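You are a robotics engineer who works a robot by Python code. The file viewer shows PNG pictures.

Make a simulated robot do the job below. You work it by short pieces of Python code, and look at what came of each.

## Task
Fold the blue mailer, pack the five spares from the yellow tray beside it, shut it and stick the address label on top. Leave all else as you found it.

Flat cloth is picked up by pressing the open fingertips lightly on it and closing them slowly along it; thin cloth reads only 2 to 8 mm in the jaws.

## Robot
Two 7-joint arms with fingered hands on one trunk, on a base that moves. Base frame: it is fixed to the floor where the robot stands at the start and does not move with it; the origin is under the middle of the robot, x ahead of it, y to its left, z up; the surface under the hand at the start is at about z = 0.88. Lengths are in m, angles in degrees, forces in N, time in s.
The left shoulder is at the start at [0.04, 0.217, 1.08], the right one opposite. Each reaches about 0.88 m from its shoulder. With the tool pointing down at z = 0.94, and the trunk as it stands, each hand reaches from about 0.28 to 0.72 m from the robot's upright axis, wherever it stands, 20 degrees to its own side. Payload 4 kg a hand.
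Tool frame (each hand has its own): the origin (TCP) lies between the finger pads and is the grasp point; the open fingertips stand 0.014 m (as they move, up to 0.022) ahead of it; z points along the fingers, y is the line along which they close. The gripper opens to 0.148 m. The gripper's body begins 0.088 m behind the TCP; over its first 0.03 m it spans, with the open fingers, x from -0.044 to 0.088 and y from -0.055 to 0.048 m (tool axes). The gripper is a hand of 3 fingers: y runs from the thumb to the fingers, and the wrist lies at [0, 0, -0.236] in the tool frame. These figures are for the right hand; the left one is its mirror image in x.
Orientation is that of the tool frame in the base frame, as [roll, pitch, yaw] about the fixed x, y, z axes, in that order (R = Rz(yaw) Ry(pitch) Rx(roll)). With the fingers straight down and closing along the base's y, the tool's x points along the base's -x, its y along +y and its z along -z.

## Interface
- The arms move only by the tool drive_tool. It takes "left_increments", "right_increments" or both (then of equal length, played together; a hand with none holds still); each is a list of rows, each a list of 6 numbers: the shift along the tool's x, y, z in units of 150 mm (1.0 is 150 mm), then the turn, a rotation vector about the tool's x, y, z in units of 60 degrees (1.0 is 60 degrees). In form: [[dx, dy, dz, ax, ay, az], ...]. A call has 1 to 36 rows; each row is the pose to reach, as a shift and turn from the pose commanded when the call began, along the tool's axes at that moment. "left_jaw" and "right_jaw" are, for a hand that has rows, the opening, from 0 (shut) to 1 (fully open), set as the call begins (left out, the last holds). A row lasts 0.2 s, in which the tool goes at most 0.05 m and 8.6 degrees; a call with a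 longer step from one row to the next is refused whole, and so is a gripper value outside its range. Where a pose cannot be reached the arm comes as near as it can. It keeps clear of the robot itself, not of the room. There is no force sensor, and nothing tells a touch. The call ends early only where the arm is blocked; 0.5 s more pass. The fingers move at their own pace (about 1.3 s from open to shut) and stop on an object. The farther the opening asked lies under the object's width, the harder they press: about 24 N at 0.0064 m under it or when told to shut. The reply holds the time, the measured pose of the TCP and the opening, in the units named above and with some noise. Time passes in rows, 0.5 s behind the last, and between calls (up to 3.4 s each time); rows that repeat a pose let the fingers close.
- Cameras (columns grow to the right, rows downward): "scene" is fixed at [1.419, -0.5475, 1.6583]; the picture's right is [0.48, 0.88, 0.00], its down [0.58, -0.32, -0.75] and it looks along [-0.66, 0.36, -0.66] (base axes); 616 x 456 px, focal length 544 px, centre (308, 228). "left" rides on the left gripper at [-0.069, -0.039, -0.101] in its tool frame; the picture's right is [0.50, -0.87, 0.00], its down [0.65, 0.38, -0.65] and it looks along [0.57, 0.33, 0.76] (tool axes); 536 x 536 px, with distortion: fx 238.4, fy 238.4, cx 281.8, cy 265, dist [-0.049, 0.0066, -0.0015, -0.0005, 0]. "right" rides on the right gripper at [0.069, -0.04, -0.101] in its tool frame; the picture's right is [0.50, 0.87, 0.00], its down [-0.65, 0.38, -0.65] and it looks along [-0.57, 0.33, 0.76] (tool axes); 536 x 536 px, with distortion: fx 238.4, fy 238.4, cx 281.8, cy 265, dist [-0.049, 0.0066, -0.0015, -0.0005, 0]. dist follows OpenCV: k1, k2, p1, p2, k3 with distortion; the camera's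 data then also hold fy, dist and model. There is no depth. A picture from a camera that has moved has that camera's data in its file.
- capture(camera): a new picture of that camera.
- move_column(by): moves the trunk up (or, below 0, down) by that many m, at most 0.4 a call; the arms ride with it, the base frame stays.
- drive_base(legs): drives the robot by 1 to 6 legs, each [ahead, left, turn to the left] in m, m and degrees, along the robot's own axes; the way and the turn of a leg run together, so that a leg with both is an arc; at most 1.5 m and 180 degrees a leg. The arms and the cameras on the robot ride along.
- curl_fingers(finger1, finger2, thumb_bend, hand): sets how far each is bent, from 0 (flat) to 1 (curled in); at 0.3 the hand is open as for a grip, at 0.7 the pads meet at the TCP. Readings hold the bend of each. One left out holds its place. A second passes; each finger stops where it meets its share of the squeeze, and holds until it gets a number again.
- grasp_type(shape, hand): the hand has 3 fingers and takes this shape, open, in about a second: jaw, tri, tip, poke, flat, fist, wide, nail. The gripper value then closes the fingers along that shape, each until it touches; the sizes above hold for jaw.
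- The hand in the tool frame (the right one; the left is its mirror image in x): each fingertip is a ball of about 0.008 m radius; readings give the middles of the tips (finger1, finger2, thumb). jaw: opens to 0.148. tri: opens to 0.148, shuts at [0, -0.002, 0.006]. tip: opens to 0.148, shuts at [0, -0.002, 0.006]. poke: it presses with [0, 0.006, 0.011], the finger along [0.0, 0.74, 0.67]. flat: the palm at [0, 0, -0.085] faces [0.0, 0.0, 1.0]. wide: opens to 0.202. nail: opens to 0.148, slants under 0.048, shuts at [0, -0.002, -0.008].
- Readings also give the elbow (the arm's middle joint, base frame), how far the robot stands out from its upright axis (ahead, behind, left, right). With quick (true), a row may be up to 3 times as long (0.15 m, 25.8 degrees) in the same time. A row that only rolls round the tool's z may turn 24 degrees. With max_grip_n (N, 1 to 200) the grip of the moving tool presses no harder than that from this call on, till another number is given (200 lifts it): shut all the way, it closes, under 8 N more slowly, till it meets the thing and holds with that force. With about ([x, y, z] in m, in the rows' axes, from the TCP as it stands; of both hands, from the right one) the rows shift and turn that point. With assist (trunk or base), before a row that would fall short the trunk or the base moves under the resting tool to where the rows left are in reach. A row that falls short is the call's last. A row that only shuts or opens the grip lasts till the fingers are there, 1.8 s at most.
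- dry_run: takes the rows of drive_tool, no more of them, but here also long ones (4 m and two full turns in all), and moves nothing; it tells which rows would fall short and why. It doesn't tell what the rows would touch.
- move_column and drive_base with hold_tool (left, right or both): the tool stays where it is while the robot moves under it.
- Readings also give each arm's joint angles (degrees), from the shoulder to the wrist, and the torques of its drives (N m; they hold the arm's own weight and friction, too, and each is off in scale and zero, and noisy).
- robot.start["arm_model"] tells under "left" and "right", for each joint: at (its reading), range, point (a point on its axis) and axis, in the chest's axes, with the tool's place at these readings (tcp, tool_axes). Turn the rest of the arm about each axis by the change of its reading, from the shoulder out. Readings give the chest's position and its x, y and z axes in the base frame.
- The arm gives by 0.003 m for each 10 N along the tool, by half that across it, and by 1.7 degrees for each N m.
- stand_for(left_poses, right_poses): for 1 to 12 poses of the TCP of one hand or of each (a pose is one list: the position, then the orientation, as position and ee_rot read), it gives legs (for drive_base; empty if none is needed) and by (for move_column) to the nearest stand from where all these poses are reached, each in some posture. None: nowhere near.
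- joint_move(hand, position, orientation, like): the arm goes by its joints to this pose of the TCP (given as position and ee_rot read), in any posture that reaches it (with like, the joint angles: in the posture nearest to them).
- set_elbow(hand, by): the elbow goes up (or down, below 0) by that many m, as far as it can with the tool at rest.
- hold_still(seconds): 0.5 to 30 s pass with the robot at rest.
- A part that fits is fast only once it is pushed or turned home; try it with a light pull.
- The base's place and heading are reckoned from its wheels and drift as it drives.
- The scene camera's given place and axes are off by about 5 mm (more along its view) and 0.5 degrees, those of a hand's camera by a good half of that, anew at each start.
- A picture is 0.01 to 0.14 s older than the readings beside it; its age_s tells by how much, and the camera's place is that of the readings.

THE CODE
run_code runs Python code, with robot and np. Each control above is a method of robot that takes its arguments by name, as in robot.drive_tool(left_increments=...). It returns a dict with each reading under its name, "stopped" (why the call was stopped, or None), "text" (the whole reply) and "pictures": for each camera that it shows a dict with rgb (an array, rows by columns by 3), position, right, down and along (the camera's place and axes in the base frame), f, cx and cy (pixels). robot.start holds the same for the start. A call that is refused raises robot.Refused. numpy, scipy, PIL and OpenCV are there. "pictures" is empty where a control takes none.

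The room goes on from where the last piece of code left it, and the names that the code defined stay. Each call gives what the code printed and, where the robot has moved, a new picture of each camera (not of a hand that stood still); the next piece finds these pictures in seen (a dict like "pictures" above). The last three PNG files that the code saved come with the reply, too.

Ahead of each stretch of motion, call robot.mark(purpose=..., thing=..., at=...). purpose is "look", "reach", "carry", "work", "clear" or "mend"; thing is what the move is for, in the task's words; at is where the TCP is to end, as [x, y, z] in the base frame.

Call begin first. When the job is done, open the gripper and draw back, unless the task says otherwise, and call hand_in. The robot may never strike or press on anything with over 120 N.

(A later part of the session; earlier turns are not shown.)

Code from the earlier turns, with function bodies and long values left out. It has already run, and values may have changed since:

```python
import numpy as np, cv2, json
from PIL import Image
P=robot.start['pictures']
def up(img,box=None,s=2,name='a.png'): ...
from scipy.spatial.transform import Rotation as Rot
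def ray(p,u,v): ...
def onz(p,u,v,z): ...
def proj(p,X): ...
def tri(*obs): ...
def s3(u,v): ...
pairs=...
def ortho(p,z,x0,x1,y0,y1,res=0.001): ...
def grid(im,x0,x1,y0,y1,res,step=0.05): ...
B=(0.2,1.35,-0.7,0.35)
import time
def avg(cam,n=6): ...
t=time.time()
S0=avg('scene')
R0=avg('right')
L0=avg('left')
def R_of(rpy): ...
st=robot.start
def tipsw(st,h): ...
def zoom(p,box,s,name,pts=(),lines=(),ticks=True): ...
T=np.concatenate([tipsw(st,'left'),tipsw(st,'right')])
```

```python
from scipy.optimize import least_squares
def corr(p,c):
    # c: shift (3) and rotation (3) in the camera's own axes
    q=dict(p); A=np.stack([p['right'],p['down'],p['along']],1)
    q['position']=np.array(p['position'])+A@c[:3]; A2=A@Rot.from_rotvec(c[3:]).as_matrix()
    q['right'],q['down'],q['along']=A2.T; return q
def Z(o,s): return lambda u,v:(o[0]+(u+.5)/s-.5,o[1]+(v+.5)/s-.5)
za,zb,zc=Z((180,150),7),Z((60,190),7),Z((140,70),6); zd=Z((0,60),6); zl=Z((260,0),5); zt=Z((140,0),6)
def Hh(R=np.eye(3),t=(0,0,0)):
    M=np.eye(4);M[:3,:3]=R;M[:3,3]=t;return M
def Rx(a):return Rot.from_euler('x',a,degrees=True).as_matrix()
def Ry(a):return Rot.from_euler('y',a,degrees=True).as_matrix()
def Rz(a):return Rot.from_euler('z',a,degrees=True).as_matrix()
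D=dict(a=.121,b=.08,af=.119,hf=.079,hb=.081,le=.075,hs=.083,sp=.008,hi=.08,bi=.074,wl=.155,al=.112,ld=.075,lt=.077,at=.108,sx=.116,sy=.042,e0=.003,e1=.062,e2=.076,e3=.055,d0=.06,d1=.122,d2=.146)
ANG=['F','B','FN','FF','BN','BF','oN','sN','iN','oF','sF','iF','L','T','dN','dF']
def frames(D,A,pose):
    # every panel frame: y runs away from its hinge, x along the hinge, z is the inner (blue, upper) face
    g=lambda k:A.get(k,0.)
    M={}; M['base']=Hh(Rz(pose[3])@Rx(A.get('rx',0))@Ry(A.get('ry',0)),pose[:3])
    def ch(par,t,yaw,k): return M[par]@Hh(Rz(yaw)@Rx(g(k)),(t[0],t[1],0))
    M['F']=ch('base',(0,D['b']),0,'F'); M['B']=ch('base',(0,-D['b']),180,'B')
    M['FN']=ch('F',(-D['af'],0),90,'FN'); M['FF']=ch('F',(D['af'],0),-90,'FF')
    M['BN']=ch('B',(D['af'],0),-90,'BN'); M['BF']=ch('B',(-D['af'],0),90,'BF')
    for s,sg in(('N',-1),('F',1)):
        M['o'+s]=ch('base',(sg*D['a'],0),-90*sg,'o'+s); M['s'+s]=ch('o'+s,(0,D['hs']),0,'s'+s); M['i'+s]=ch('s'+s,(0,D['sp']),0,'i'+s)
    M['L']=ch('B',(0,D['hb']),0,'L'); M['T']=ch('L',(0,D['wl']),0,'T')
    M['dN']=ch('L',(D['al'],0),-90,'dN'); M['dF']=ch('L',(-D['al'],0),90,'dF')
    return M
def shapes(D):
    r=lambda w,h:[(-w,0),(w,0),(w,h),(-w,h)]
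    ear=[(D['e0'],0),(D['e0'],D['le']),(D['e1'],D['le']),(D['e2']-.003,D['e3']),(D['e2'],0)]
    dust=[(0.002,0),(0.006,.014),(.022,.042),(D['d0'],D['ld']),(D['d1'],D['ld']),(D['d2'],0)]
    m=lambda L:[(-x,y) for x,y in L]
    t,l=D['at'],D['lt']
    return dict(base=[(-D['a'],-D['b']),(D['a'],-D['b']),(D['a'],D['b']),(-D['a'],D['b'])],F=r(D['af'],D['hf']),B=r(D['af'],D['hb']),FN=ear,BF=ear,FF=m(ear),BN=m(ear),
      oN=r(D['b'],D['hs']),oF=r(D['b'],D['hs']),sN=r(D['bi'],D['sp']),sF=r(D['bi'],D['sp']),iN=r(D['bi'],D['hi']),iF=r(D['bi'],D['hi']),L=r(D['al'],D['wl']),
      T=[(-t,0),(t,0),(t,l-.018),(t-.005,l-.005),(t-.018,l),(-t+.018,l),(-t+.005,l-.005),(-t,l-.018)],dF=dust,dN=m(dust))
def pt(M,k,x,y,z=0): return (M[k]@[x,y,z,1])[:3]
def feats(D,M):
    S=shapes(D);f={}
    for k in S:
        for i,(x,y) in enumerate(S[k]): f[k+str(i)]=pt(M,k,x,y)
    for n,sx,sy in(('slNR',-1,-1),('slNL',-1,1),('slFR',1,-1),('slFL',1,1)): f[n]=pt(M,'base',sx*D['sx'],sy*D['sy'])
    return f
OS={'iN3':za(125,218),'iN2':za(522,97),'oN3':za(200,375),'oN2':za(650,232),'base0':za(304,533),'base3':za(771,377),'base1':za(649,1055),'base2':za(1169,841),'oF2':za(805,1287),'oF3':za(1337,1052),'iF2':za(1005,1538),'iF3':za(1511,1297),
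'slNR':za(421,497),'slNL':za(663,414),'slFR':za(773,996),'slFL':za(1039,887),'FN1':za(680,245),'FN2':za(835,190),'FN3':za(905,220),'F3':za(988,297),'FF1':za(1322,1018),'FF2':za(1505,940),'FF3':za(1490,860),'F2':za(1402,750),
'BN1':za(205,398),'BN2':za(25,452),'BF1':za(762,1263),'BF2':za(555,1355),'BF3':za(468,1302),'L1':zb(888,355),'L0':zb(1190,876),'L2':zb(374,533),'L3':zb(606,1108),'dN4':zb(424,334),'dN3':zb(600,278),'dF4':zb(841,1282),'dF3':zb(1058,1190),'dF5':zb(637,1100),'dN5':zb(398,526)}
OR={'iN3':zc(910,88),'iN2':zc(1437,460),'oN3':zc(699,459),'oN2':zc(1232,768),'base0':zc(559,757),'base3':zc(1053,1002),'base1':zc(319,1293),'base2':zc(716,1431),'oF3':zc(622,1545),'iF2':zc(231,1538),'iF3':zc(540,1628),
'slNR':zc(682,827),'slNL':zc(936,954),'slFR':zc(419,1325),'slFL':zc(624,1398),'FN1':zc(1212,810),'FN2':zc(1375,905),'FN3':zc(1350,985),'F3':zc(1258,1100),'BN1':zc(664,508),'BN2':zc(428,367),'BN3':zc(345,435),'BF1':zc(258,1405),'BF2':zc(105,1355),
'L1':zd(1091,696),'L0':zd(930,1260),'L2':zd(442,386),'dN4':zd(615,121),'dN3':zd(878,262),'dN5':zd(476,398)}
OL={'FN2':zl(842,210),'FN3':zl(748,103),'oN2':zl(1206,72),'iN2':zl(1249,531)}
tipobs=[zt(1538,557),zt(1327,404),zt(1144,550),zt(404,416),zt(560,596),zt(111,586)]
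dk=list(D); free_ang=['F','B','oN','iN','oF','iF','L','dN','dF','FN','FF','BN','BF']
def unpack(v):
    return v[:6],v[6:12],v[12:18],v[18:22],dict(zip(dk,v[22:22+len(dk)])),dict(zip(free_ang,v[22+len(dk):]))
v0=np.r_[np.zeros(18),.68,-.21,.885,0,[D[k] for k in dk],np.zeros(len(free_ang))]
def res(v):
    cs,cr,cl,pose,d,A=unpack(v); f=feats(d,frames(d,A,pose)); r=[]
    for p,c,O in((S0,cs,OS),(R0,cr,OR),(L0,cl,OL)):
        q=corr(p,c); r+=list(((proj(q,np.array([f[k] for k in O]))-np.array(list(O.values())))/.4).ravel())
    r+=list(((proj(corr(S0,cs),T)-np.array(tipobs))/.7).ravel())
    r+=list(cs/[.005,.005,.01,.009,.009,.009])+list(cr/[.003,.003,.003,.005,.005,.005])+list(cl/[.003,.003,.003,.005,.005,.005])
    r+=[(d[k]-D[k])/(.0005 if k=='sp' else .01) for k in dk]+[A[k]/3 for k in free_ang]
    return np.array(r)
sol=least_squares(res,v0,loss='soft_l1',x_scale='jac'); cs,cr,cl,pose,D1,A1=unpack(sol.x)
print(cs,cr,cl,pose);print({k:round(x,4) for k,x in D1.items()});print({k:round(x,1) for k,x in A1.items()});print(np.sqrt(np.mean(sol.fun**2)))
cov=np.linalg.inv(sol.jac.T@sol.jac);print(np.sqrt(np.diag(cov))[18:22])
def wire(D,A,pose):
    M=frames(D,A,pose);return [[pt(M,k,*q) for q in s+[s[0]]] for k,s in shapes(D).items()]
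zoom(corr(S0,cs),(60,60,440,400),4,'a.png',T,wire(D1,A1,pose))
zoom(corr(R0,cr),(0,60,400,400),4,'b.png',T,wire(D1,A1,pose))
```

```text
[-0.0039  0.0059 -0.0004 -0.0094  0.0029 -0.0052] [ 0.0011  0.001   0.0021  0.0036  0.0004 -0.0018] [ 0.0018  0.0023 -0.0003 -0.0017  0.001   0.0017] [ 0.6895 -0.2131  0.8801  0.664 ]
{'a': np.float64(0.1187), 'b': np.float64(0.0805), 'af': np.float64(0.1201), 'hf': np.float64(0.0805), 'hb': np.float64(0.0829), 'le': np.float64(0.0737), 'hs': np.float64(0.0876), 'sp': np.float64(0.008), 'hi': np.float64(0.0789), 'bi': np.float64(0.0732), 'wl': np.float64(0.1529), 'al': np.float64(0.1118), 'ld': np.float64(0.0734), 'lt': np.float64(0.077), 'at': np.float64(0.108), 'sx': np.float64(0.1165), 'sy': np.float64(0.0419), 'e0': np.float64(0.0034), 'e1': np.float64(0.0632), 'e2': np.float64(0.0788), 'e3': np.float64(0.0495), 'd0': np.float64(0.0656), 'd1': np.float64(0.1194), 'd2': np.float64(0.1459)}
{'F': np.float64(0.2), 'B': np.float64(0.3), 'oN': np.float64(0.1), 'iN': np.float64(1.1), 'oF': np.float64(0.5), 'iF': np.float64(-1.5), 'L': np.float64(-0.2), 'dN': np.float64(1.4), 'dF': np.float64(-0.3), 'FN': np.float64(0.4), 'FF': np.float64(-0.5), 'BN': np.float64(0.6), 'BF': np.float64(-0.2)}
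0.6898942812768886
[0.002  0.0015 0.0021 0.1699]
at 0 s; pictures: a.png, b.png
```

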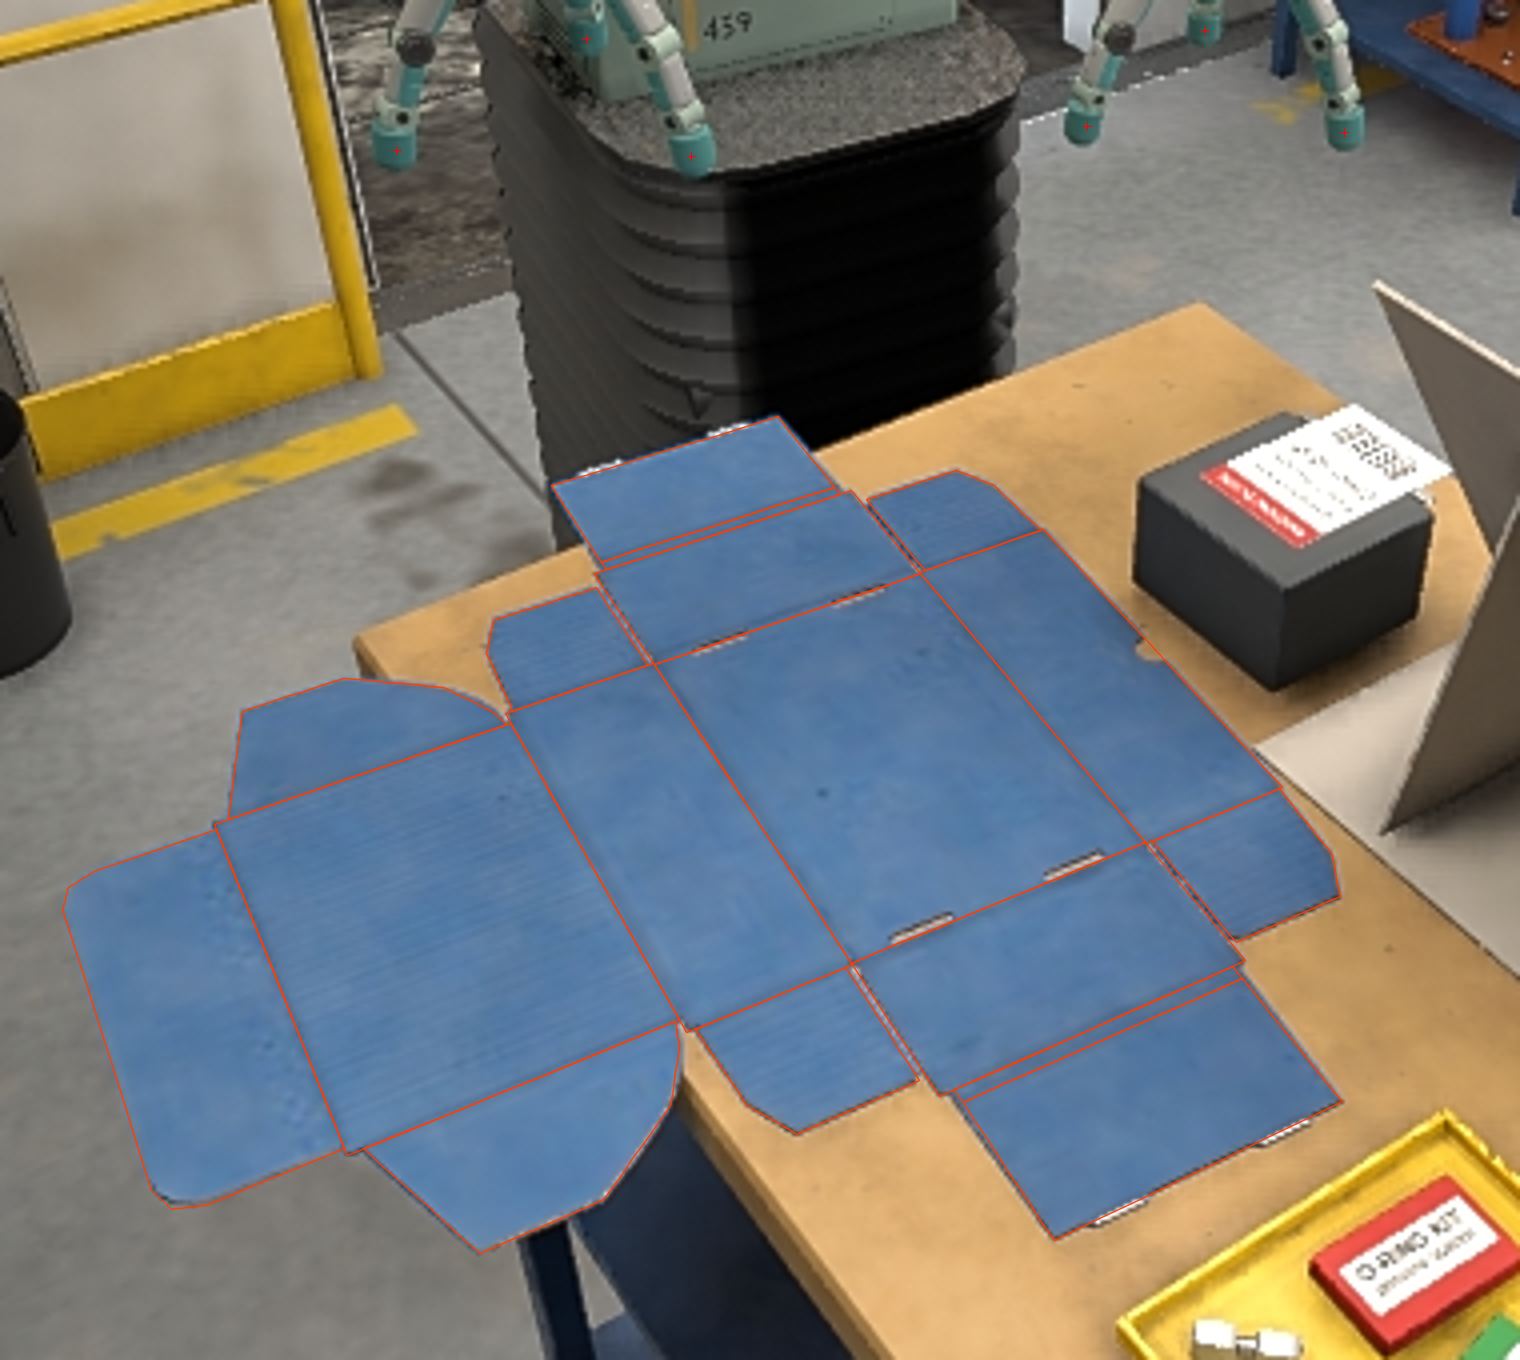

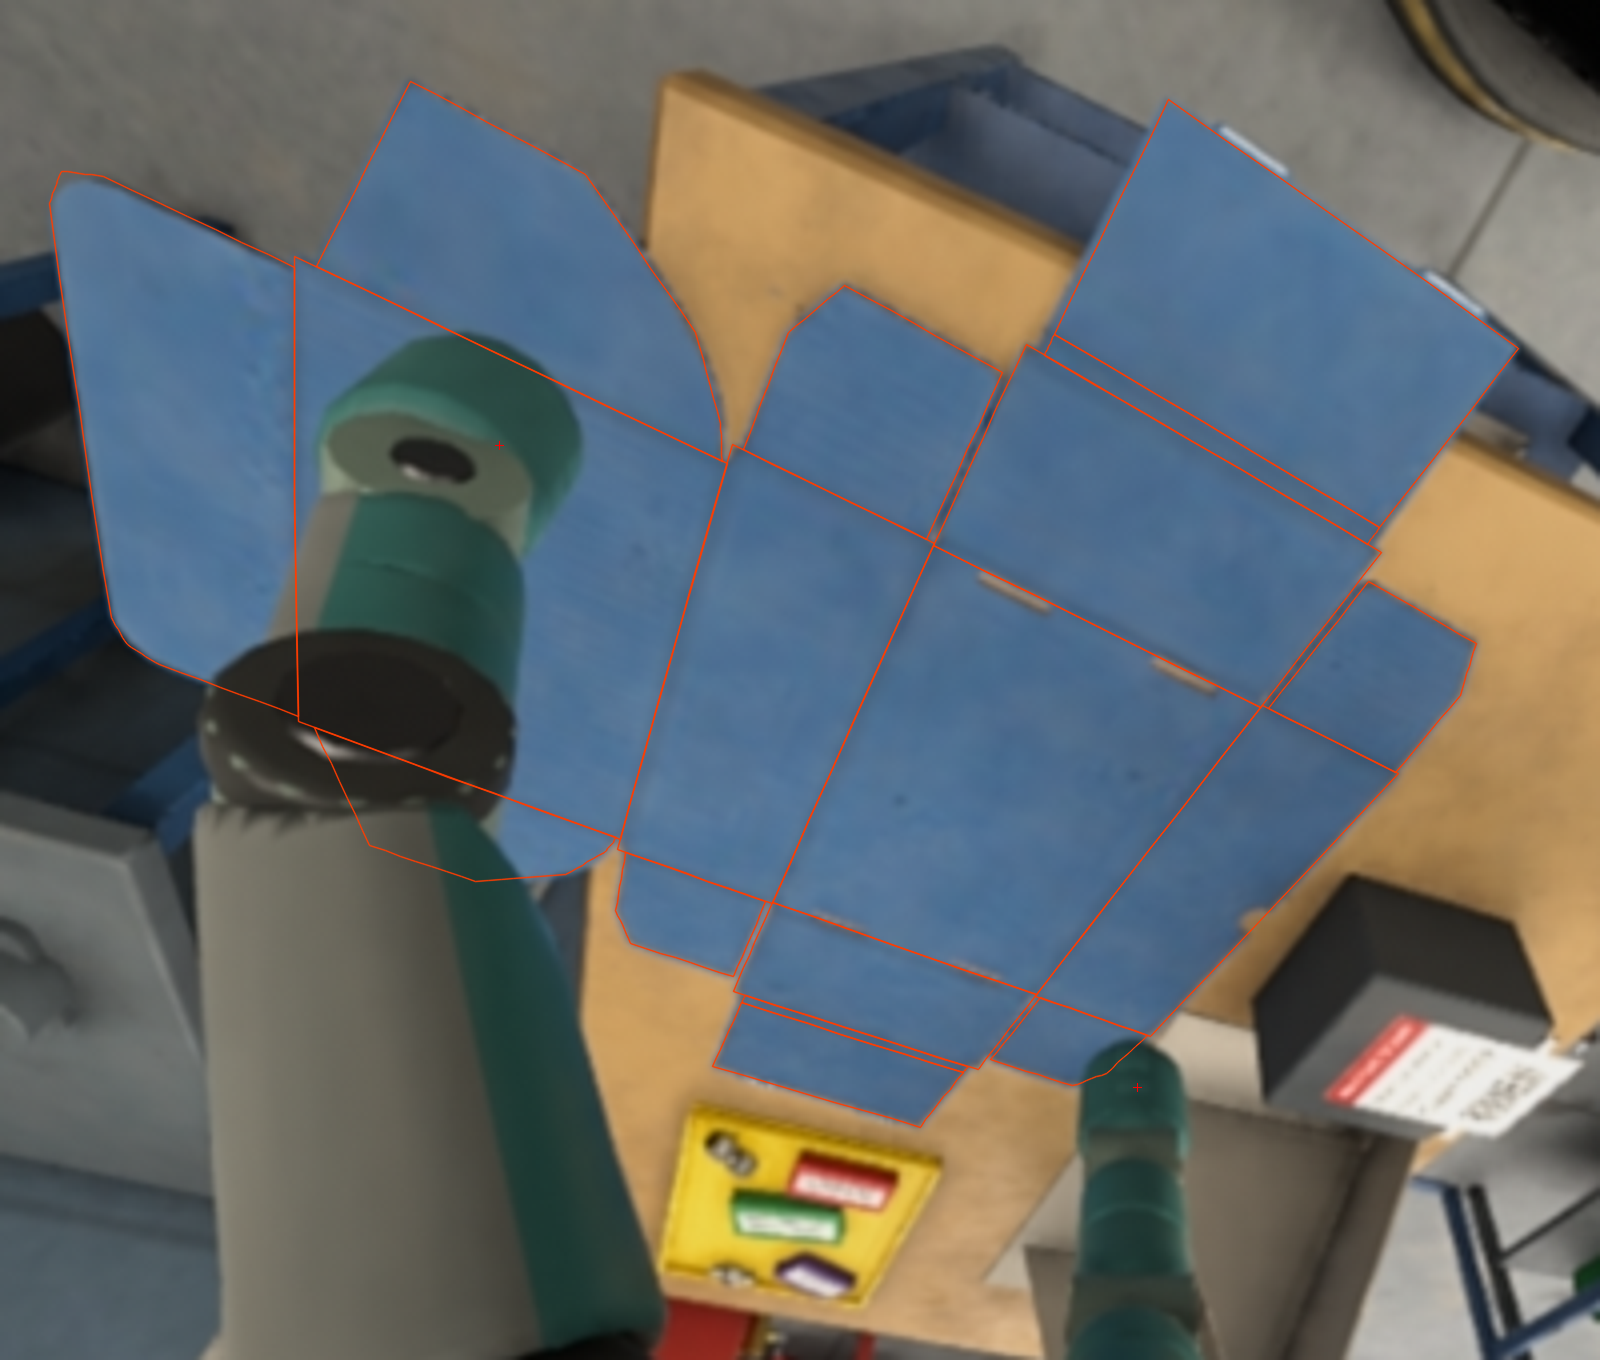

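```python
D=dict(D1); D.update(a=.1235,hs=.083,sp=.0075,hi=.0792); pose0=pose.copy()
S=corr(S0,cs);R=corr(R0,cr);L=corr(L0,cl)
def ortho(p,z,x0,x1,y0,y1,res=0.001):
    xs=np.arange(x1,x0,-res);ys=np.arange(y1,y0,-res)
    G=np.stack(np.meshgrid(xs,ys,indexing='ij'),-1);G=np.concatenate([G,np.full(G.shape[:2]+(1,),z)],-1)
    uv=proj(p,G).astype(np.float32); V=G-p['position']; c=(V@p['along'])/np.linalg.norm(V,axis=-1)
    uv[c<0.4]=-10
    return cv2.remap(p['rgb'],uv[...,0],uv[...,1],cv2.INTER_CUBIC)
B=(-1.2,2.4,-2.0,1.2)
ims=[grid(ortho(p,0,*B,0.004),*B,0.004,0.2) for p in (S,R)]
Image.fromarray(np.concatenate(ims,1)).save('a.png')
B=(0.25,1.4,-0.7,0.35)
Image.fromarray(grid(ortho(S,0.879,*B,0.0008),*B,0.0008)).save('b.png')
for k,(a,b) in pairs.items():
    print(k,*tri((S,*s3(*a)),(R,*s3(*b))))
for n,uv in dict(tNL=(1080,407),tNR=(445,660),tR=(970,1365),plate1=(1122,740),plate2=(1640,1187),plate3=(1845,1012),gus1=(1217,804),gus1b=(1400,697),gus2=(1525,1070),gus2b=(1714,935),blk1=(1031,618),blk2=(1135,697),blk3=(1243,640)).items(): print(n,onz(S,*s3(*uv),0.879))
```

```text
code6:7: RuntimeWarning: overflow encountered in cast
  uv=proj(p,G).astype(np.float32); V=G-p['position']; c=(V@p['along'])/np.linalg.norm(V,axis=-1)
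innerA [ 0.3974 -0.2888  0.8823] [0.0006016864932854851, 0.000601686493285529]
innerB [ 0.3952 -0.144   0.8824] [0.0007475660477989879, 0.0007475660477989176]
baseNR [ 0.5695 -0.2944  0.8801] [2.6774307200916853e-05, 2.6774307200930145e-05]
baseNL [ 0.5668 -0.1342  0.8816] [0.0002006380891185737, 0.00020063808911852565]
baseFR [ 0.8119 -0.2915  0.8794] [9.110374343759305e-05, 9.11037434374648e-05]
baseFL [ 0.8093 -0.129   0.8801] [0.00014106596256465229, 0.00014106596256467015]
farinA [ 0.983  -0.2809  0.8798] [0.0005204863413897035, 0.0005204863413897134]
farinB [ 0.9816 -0.137   0.8792] [0.000278311758546605, 0.00027831175854658183]
lidflap [ 0.5077 -0.4982  0.8824] [0.00029895877010576073, 0.0002989587701057972]
tablecorner [ 0.4706 -0.4303  0.8749] [0.00018420020388214544, 0.0001842002038822893]
lidhinge [ 0.5767 -0.3776  0.8807] [0.00028757131218274794, 0.00028757131218270815]
lidhingeF [ 0.8068 -0.3742  0.8801] [0.0004962939546717989, 0.000496293954671756]
label1 [ 0.6466 -0.002   0.9534] [0.0013024342186991284, 0.0013024342186991338]
label2 [0.7253 0.0089 0.9529] [0.0010606976031753003, 0.0010606976031752441]
label3 [0.7073 0.1212 0.9531] [0.001320939120696938, 0.0013209391206970317]
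label4 [0.6306 0.1103 0.9532] [0.0005863735214377505, 0.000586373521437462]
blk [ 0.6131 -0.0371  0.9215] [0.01933997828782935, 0.019339978287829258]
tray [ 1.0312 -0.2816  0.8838] [0.0006986388668939573, 0.0006986388668938977]
tray2 [ 1.0088 -0.1043  0.8828] [0.0022504863964546463, 0.002250486396454647]
tNL [0.4042 0.1573 0.879 ]
tNR [ 0.4756 -0.4308  0.879 ]
tR [ 1.1083 -0.3538  0.879 ]
plate1 [ 0.7759 -0.045   0.879 ]
plate2 [1.1928 0.0078 0.879 ]
plate3 [1.1669 0.2008 0.879 ]
gus1 [ 0.8564 -0.0235  0.879 ]
gus1b [0.8318 0.1533 0.879 ]
gus2 [1.1085 0.0067 0.879 ]
gus2b [1.0899 0.1788 0.879 ]
blk1 [ 0.6338 -0.032   0.879 ]
blk2 [ 0.7435 -0.0125  0.879 ]
blk3 [0.7289 0.0927 0.879 ]
at 0 s; pictures: a.png, b.png
```

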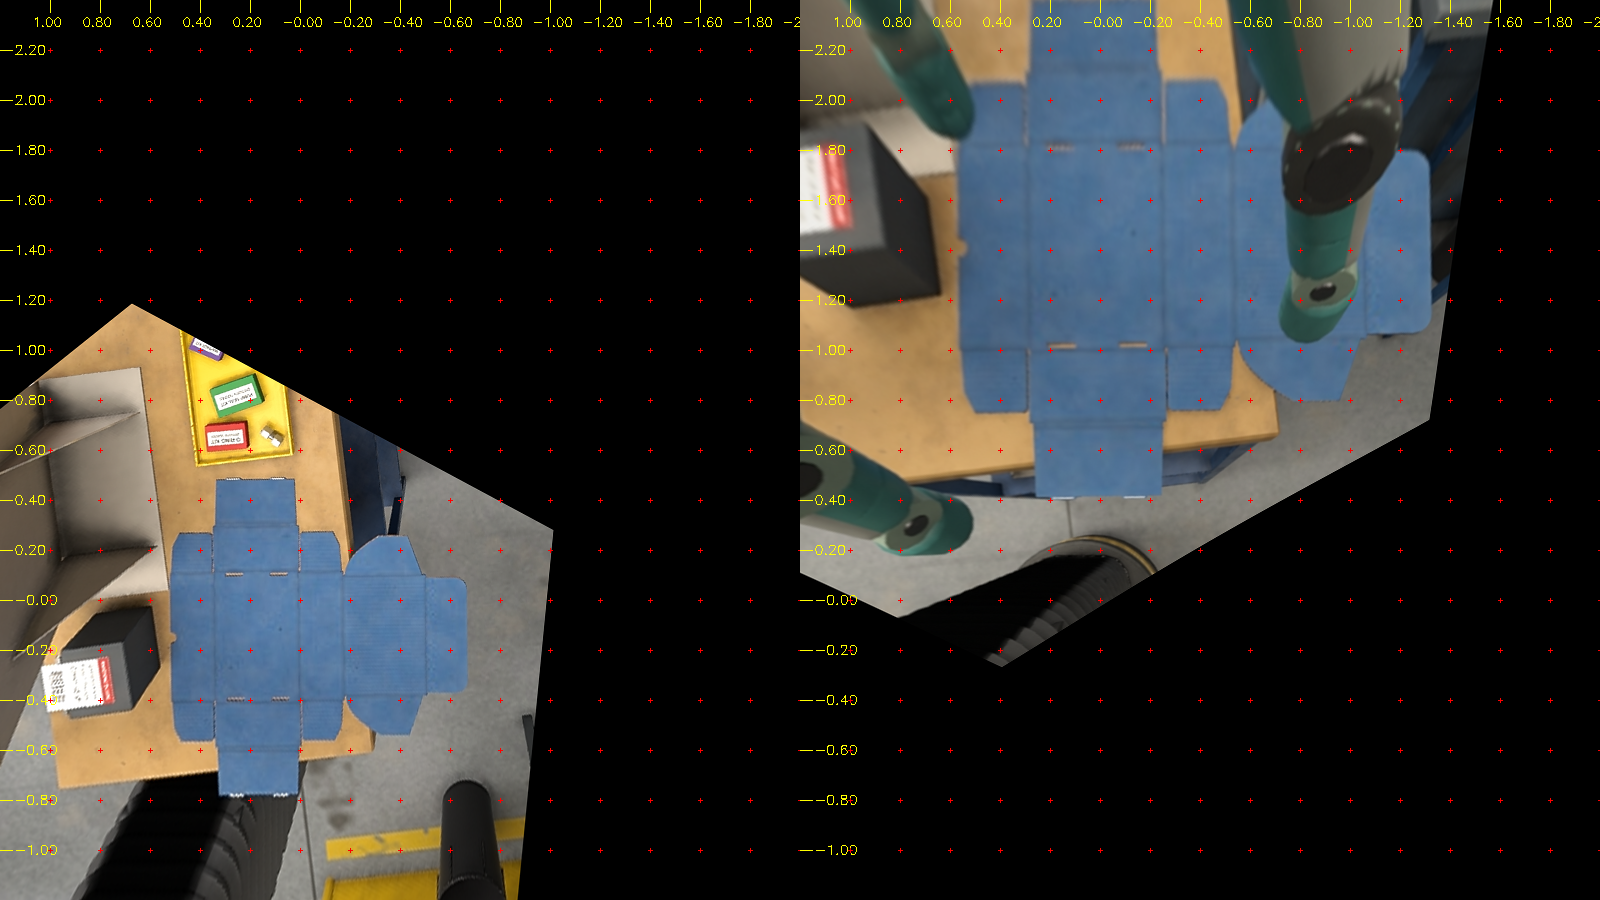

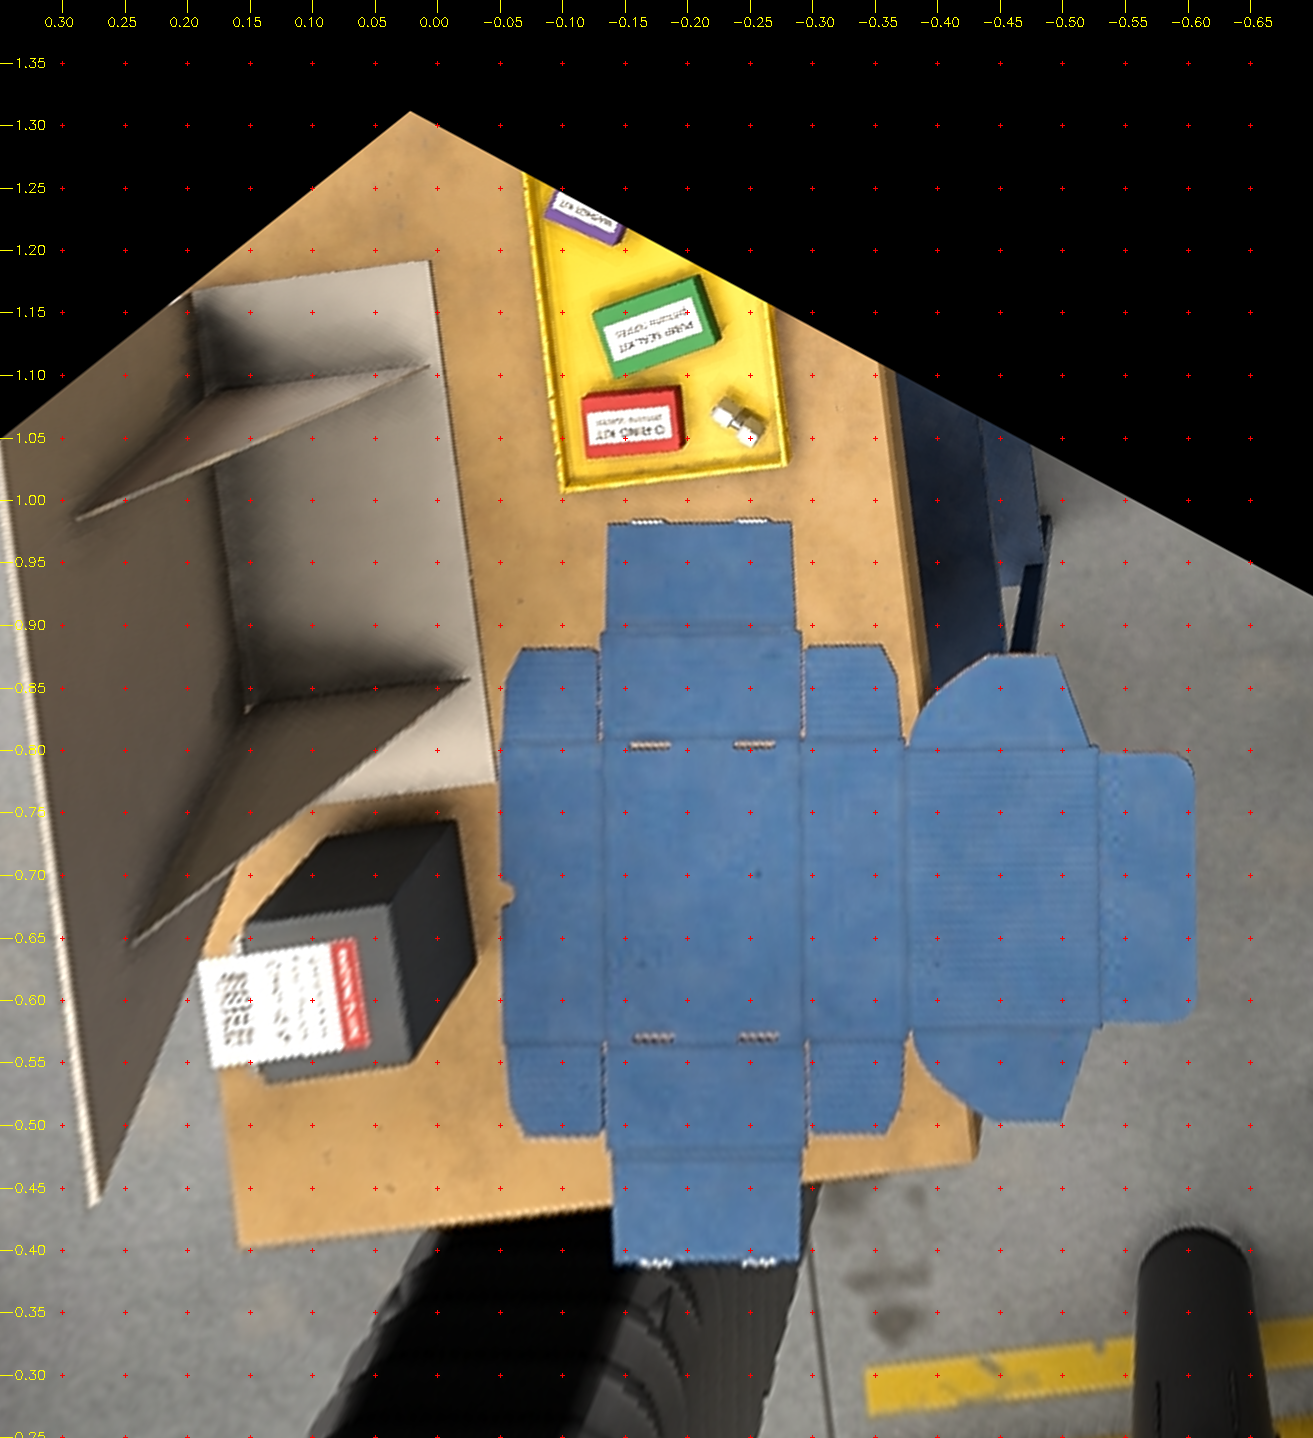

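```python
def onplane(p,u,v,P0,n):
    o,d=ray(p,u,v); return o+d*((P0-o)@n)/(d@n)
Rr=R_of(st['right_ee_rot']);Pr=np.array(st['right_position'])
for nm,ang,pts in(('thumb',-90,[(111,586),(116,535),(143,430),(197,290)]),('f2',150,[(560,596),(543,538),(503,430),(425,287)])):
    e=np.array([np.cos(np.radians(ang)),np.sin(np.radians(ang)),0]);n=Rr@np.cross(e,[0,0,1])
    for q in pts:
        X=Rr.T@(onplane(S,*zt(*q),Pr,n)-Pr);print(nm,X@e,X[2])
# trunk
for n,uv in dict(plateFR=(720,312),plateFL=(945,245),chestFR=(640,255),chestFL=(898,200)).items():
    print(n,[onz(S,*s3(*uv),z) for z in(.8,.85,.9,.95)])
AM=st['arm_model']
def fk(h,q):
    m=AM[h];Rm=np.eye(3);t=np.zeros(3);pts=[];axs=[]
    for i in range(7):
        p=np.array(m['point'][i]);a=np.array(m['axis'][i]);a=a/np.linalg.norm(a)
        pts.append(Rm@p+t);axs.append(Rm@a)
        Ri=Rot.from_rotvec(a*np.radians(q[i]-m['at'][i])).as_matrix()
        t=Rm@(p-Ri@p)+t;Rm=Rm@Ri
    return Rm@np.array(m['tcp'])+t,Rm@np.array(m['tool_axes']).T,np.array(pts),np.array(axs)
def chest(r): return np.array(r['chest position']),np.array(r['chest axes']).T
for h in('left','right'):
    p,Rm,pts,ax=fk(h,st[h+'_joint angles']);c,A=chest(st);print(h,c+A@p,st[h+'_position']);print(c+pts@A.T)
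    print(np.linalg.norm(np.diff(pts,axis=0),axis=1),np.linalg.norm(pts[3]-pts[1]),np.linalg.norm(pts[5]-pts[3]))
    print(fk(h,np.zeros(7))[2],fk(h,np.zeros(7))[3])
up(S0['rgb'],(30,0,420,220),4,'a.png')
up(R0['rgb'],(0,60,200,480),4,'b.png')
```

```text
thumb 0.08356027973766018 0.0056974625360862105
thumb 0.07889669305352941 -0.011049702642473012
thumb 0.06441784464078915 -0.04343305292917016
thumb 0.04031222014153251 -0.0839316655951636
f2 0.08308055002800786 0.00610218490278239
f2 0.07836822581433782 -0.01287751625126277
f2 0.06646288826623763 -0.04630364871720587
f2 0.04122068232648674 -0.08646239235130342
plateFR [array([-0.0332, -0.0058,  0.8   ]), array([ 0.0519, -0.0378,  0.85  ]), array([ 0.137 , -0.0699,  0.9   ]), array([ 0.2221, -0.1019,  0.95  ])]
plateFL [array([-0.0552,  0.2768,  0.8   ]), array([0.0312, 0.2282, 0.85  ]), array([0.1176, 0.1796, 0.9   ]), array([0.204 , 0.1311, 0.95  ])]
chestFR [array([-0.192 , -0.0342,  0.8   ]), array([-0.0975, -0.0646,  0.85  ]), array([-0.0031, -0.0949,  0.9   ]), array([ 0.0913, -0.1253,  0.95  ])]
chestFL [array([-0.18  ,  0.2827,  0.8   ]), array([-0.0863,  0.2338,  0.85  ]), array([0.0074, 0.1849, 0.9   ]), array([0.1011, 0.136 , 0.95  ])]
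left [0.4741 0.1021 1.0833] [0.4798, 0.1008, 1.0817]
[[0.039  0.1474 1.0794]
 [0.039  0.2175 1.0794]
 [0.1234 0.2616 1.1336]
 [0.3324 0.3369 1.2639]
 [0.3929 0.2709 1.2915]
 [0.4734 0.1023 1.3189]
 [0.4737 0.1022 1.2639]]
[0.0701 0.1096 0.2575 0.0938 0.1889 0.055 ] 0.36654551026311544 0.27931861568857985
[[ 0.0352  0.1472  0.0009]
 [ 0.0352  0.2173  0.0009]
 [ 0.0357  0.2173 -0.1087]
 [ 0.067   0.2171 -0.3643]
 [ 0.0373  0.2171 -0.4532]
 [ 0.0382  0.217  -0.6421]
 [ 0.0384  0.217  -0.6971]] [[ 0.     -1.      0.0007]
 [ 1.      0.      0.0044]
 [-0.0044  0.0006  1.    ]
 [ 0.     -1.      0.0006]
 [-0.0045  0.0006  1.    ]
 [-0.0022 -0.8656  0.5007]
 [-0.0046  0.0007  1.    ]]
right [ 0.447  -0.2683  1.1484] [0.4526, -0.27, 1.1474]
[[ 0.039  -0.1454  1.0794]
 [ 0.039  -0.2156  1.0794]
 [ 0.0984 -0.2892  1.1348]
 [ 0.2552 -0.439   1.2735]
 [ 0.3268 -0.399   1.3189]
 [ 0.4468 -0.2683  1.3841]
 [ 0.4468 -0.2683  1.3291]]
[0.0702 0.1097 0.2574 0.0938 0.189  0.055 ] 0.36648609469399085 0.27943621780972155
[[ 0.0352 -0.1456  0.0011]
 [ 0.0352 -0.2158  0.0012]
 [ 0.0357 -0.2158 -0.1085]
 [ 0.0669 -0.2159 -0.3639]
 [ 0.0372 -0.216  -0.4529]
 [ 0.038  -0.2162 -0.6419]
 [ 0.0383 -0.2162 -0.6969]] [[ 0.     -1.      0.0007]
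 [-1.      0.     -0.0043]
 [ 0.0044 -0.0007 -1.    ]
 [ 0.     -1.      0.0007]
 [ 0.0043 -0.0006 -1.    ]
 [ 0.0022 -0.8662 -0.4996]
 [ 0.0043 -0.0007 -1.    ]]
at 0 s; pictures: a.png, b.png
```

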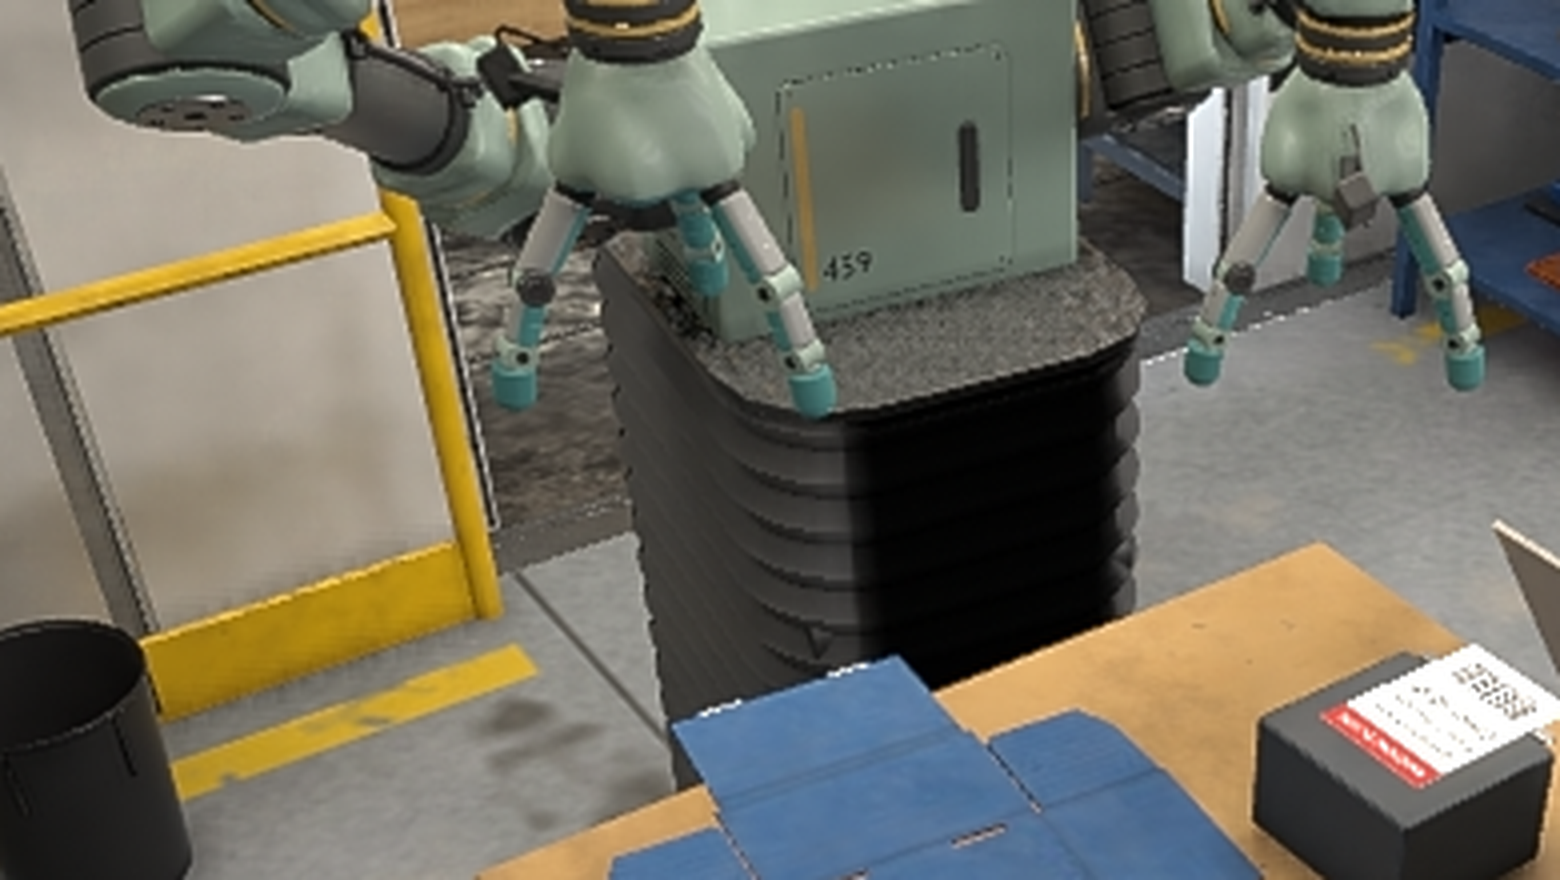

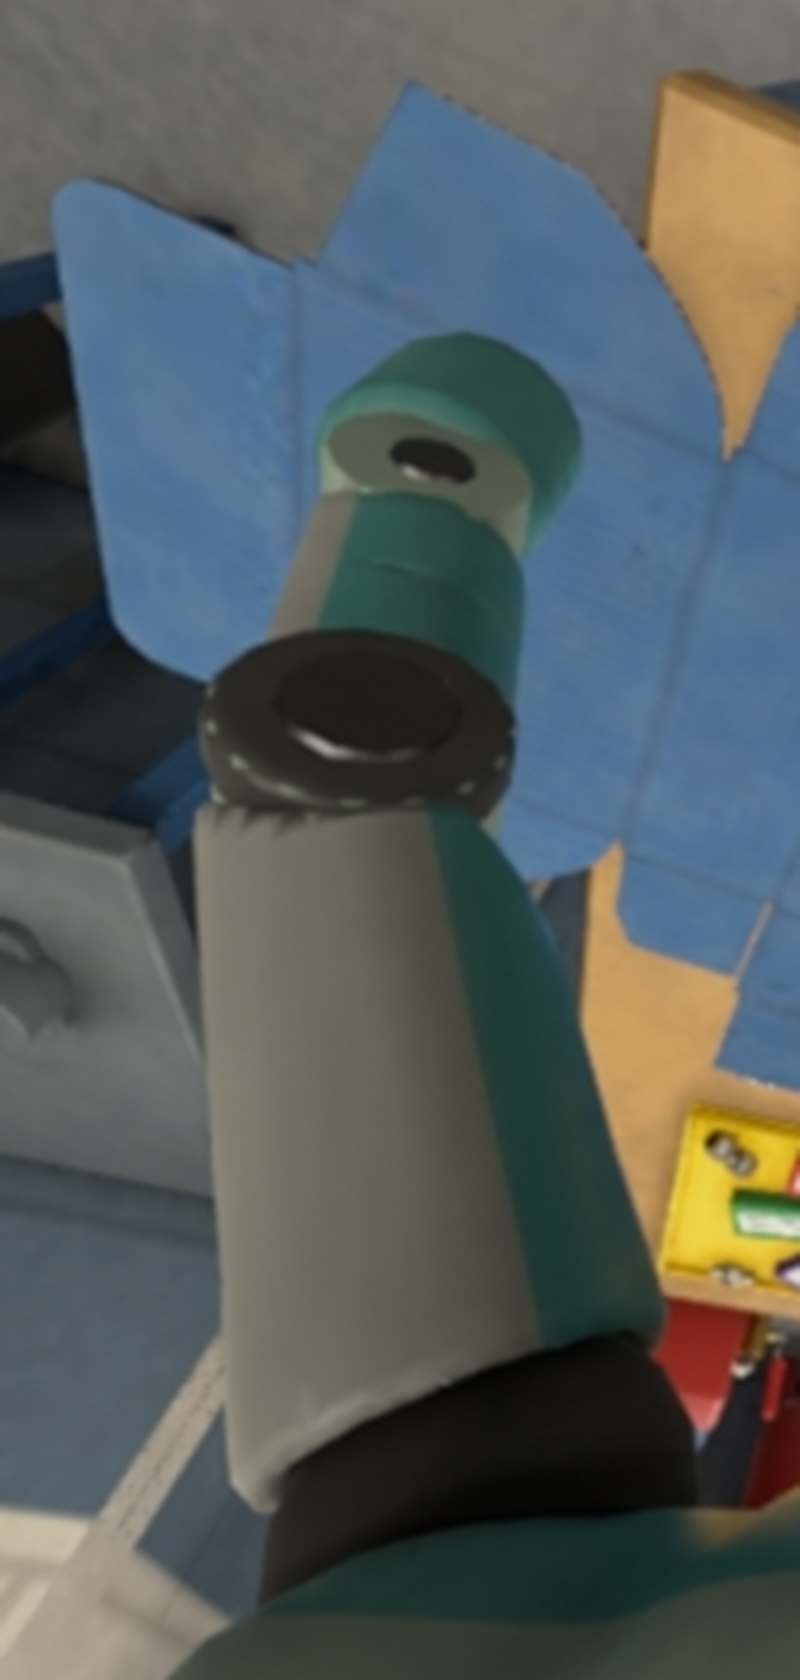

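```python
from scipy.spatial.transform import Slerp
HS=('left','right')
cur=dict(st); cmd={}
def meas(h,r=None):
    r=r or cur; return np.array(r[h+'_position']),R_of(r[h+'_ee_rot'])
def sync(hs=HS):
    for h in hs: cmd[h]=meas(h)
sync()
def took(r,show=True):
    global cur,last
    last=r
    cur={**cur,**{k:v for k,v in r.items() if k!='pictures'}}
    if r.get('stopped'): print('STOPPED',r['stopped']); print(r['text'])
    if show: stat()
    return r
def stat():
    for h in HS:
        p,Rm=meas(h); e=(p-cmd[h][0])*1000; a=np.degrees(Rot.from_matrix(cmd[h][1].T@Rm).as_rotvec())
        print(h,p,cur[h+'_ee_rot'],'err mm',e.round(1),'deg',a.round(1),'gap',cur[h+'_finger_gap'],'bend',cur[h+'_bend'],'\n   q',cur[h+'_joint angles'],'tau',cur[h+'_joint torques'],'elb',cur[h+'_elbow'])
    print('t',cur['time_s'],'chest',cur['chest position'])
def rang(A,B): return np.degrees(np.linalg.norm(Rot.from_matrix(A.T@B).as_rotvec()))
def seg(a,b,v=0.04,w=8.0,n=None,ease=False):
    n=n or max(1,int(np.ceil(max(np.linalg.norm(b[0]-a[0])/v,rang(a[1],b[1])/w)-1e-9)))
    rv=Rot.from_matrix(a[1].T@b[1]).as_rotvec(); out=[]
    for i in range(1,n+1):
        s=i/n
        if ease: s=s*s*(3-2*s)
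        out.append((a[0]+s*(b[0]-a[0]),a[1]@Rot.from_rotvec(s*rv).as_matrix()))
    return out
def path(a,ws,v=0.04,w=8.0,smooth=0):
    out=[]
    for q in ws:
        vv=q[2] if len(q)>2 else v
        b=(np.array(q[0],float),a[1] if q[1] is None else q[1]); out+=seg(a,b,vv,w); a=b
    for k in range(smooth):
        ps=[o[0] for o in out]
        out=[out[0]]+[((ps[i-1]+2*ps[i]+ps[i+1])/4,out[i][1]) for i in range(1,len(out)-1)]+[out[-1]]
    return out
def rows(h,poses):
    p0,R0=cmd[h]
    return [list(map(float,np.r_[R0.T@(p-p0)/.15,np.degrees(Rot.from_matrix(R0.T@Rm).as_rotvec())/60])) for p,Rm in poses]
def pad(l,r):
    n=max(len(l),len(r)); return l+[l[-1]]*(n-len(l)),r+[r[-1]]*(n-len(r))
def go(left=None,right=None,show=True,**kw):
    if left and right: left,right=pad(left,right)
    n=len(left or right); i=0
    k=int(np.ceil(n/np.ceil(n/36)))
    while i<n:
        a={}
        for h,ps in(('left',left),('right',right)):
            if ps: a[h+'_increments']=rows(h,ps[i:i+k])
        r=robot.drive_tool(**a,**kw); kw={}
        for h,ps in(('left',left),('right',right)):
            if ps: cmd[h]=ps[i:i+k][-1]
        took(r,False); i+=k
        if r.get('stopped'): break
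    if show: stat()
    return r
def dry(left=None,right=None):
    if left and right: left,right=pad(left,right)
    a={}
    for h,ps in(('left',left),('right',right)):
        if ps:
            if len(ps)>36: ps=[ps[int(round(i))] for i in np.linspace(0,len(ps)-1,36)]
            a[h+'_increments']=rows(h,ps)
    print('dry:',robot.dry_run(**a)['text'])
def snap(cams=('scene','left','right'),n=1):
    out={}
    for c in cams: out[c]=corr(avg(c,n),CC[c])
    return out
CC={'scene':cs,'right':cr,'left':cl}
print(robot.capture(camera='left').keys())
TC=np.array([.473,-.431,0]);TA=6.9;TU=Rz(TA)[:,0];TV=Rz(TA)[:,1]
def tab(u,v,z=0): return TC+u*TU+v*TV+np.array([0,0,z])
print(tab(-.42,.19))
dry(left=path(cmd['left'],[(cmd['left'][0],Rz(-89)@cmd['left'][1]),(cmd['left'][0],Rz(-178)@cmd['left'][1])]))
dry(left=path(cmd['left'],[(cmd['left'][0],Rz(89)@cmd['left'][1]),(cmd['left'][0],Rz(178)@cmd['left'][1])]))
```

```text
dict_keys(['stopped', 'text', 'taken', 'pictures'])
[ 0.0332 -0.2928  0.    ]
dry: left hand would fall short: row 15, 16, 17, 18, 19, 20, 21, 22, 23, 24 (row 15: joint 7 at its end (1 is at the shoulder); short by 0.0 m and 6.0 degrees; another posture of the arm reaches the last pose; with assist the robot looks for a place from which the rows are in reach)
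left fingertips at the last pose, as now bent (base frame): [[0.409, 0.058, 1.077], [0.551, 0.063, 1.076], [0.476, 0.183, 1.076]]
dry: every row is in reach
left fingertips at the last pose, as now bent (base frame): [[0.406, 0.062, 1.077], [0.548, 0.058, 1.076], [0.481, 0.183, 1.076]]
at 0 s; pictures: scene
```

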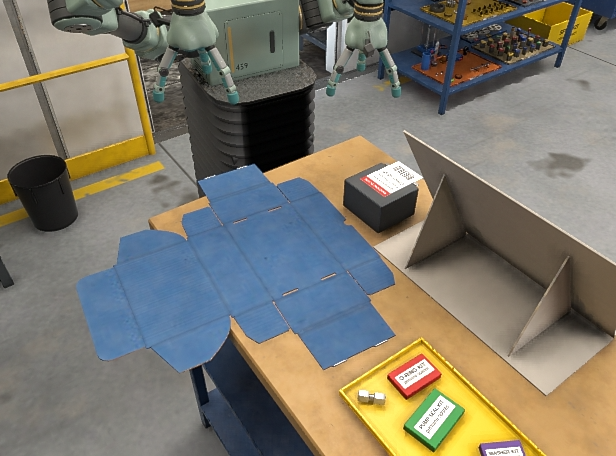

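```python
def leg_to(x,y,hd,frm=None):
    x0,y0,h0=frm or cur['robot x, y, heading']; d=Rz(-h0)@np.array([x-x0,y-y0,0]); th=np.radians(hd-h0)
    V=np.eye(2) if abs(th)<1e-4 else np.array([[np.sin(th),-(1-np.cos(th))],[1-np.cos(th),np.sin(th)]])/th
    a=np.linalg.solve(V,d[:2]); return [float(a[0]),float(a[1]),float(hd-h0)]
robot.mark(purpose='reach',thing='blue mailer',at=[0.67,-0.29,0.90])
r=took(robot.drive_base(legs=[leg_to(0.033,-0.293,6.9)]),False); sync(); print(cur['robot x, y, heading'])
r=took(robot.grasp_type(shape='poke',hand='left')); print(r['text'])
```

```text
[0.032, -0.2929, 6.9]
left [ 0.4993 -0.1373  1.0812] [179.9, -0.1, -173.0] err mm [ 1.1 -2.9 -0.2] deg [-0.2 -0.   0.2] gap 0.0002 bend [0.78, 0.78, 0.93] 
   q [122.7, 23.7, -96.4, 87.5, -102.4, 121.7, -67.6] tau [17.08, 0.04, 5.13, -2.59, -0.13, -0.08, -0.05] elb [0.3226, 0.0791, 1.2662]
right [ 0.5175 -0.5087  1.1472] [180.0, 0.0, -173.0] err mm [ 2.6 -3.6 -1.5] deg [-0.  -0.1 -0. ] gap 0.148 bend [0.3, 0.3, 0.3] 
   q [133.0, 42.1, -100.3, 86.9, -114.6, 142.5, 81.7] tau [11.03, -4.25, 6.22, -1.93, 0.16, -0.04, -0.03] elb [0.3435, -0.7029, 1.275]
t 3.9 chest [0.0395, -0.2964, 1.0801]
time_s: 3.9
left_position: [0.4993, -0.1373, 1.0812]
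left_ee_rot: [179.9, -0.1, -173.0]
left_finger_gap: 0.0002
left_shape: poke
left_bend: [0.78, 0.78, 0.93]
left_fingertips: [[-0.0146, 0.0092, -0.0311], [0.0154, 0.0078, -0.0286], [0.0, 0.0049, 0.0037]]
left_joint angles: [122.7, 23.7, -96.4, 87.5, -102.4, 121.7, -67.6]
left_joint torques: [17.08, 0.04, 5.13, -2.59, -0.13, -0.08, -0.05]
left_elbow: [0.3226, 0.0791, 1.2662]
right_position: [0.5175, -0.5087, 1.1472]
right_ee_rot: [180.0, 0.0, -173.0]
right_finger_gap: 0.148
right_shape: jaw
right_bend: [0.3, 0.3, 0.3]
right_fingertips: [[0.0706, 0.0403, 0.006], [-0.0706, 0.041, 0.0059], [-0.0002, -0.082, 0.0056]]
right_joint angles: [133.0, 42.1, -100.3, 86.9, -114.6, 142.5, 81.7]
right_joint torques: [11.03, -4.25, 6.22, -1.93, 0.16, -0.04, -0.03]
right_elbow: [0.3435, -0.7029, 1.275]
trunk travel left (down, up): [-0.25, 0.256]
robot x, y, heading: [0.032, -0.293, 6.9]
stands out: [0.575, 0.276, 0.404, 0.514]
chest position: [0.0395, -0.2964, 1.0801]
chest axes: [[0.9926, 0.1212, -0.0044], [-0.1212, 0.9926, 0.0007], [0.0045, -0.0002, 1.0]]
at 4 s; pictures: scene, right, left
```

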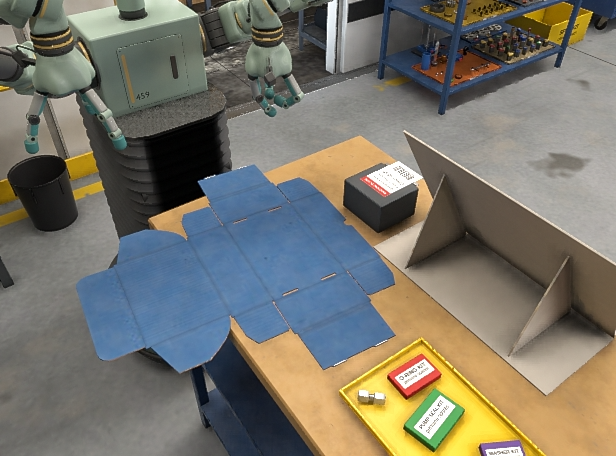

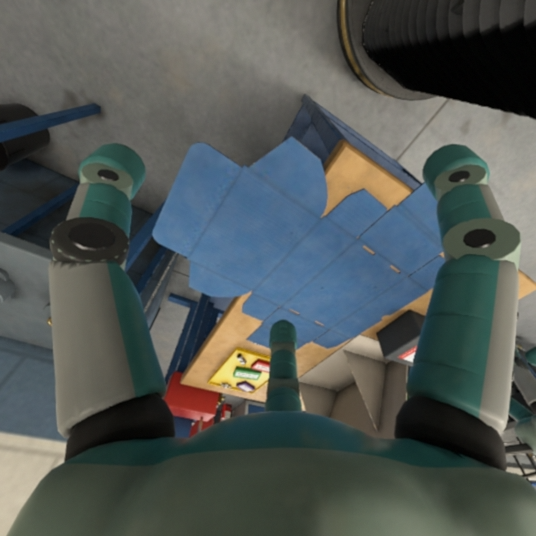

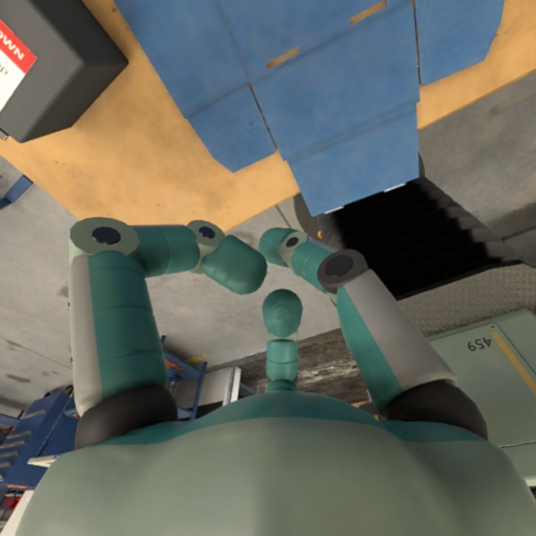

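```python
sync()
V=snap(n=3)
A0={}
T=np.concatenate([tipsw(cur,'left'),tipsw(cur,'right')])
zoom(V['scene'],(0,0,340,260),5,'a.png',T,wire(D,A0,pose0))
zoom(V['right'],(0,60,440,480),4,'b.png',T,wire(D,A0,pose0))
zoom(V['left'],(0,0,536,400),3,'c.png',T,wire(D,A0,pose0))
print('leg',onz(V['right'],100,110,0),onz(V['right'],305,97,0))
```

```text
leg [ 1.0642 -1.1301  0.    ] [ 0.4774 -0.4102  0.    ]
at 4 s; pictures: a.png, b.png, c.png
```

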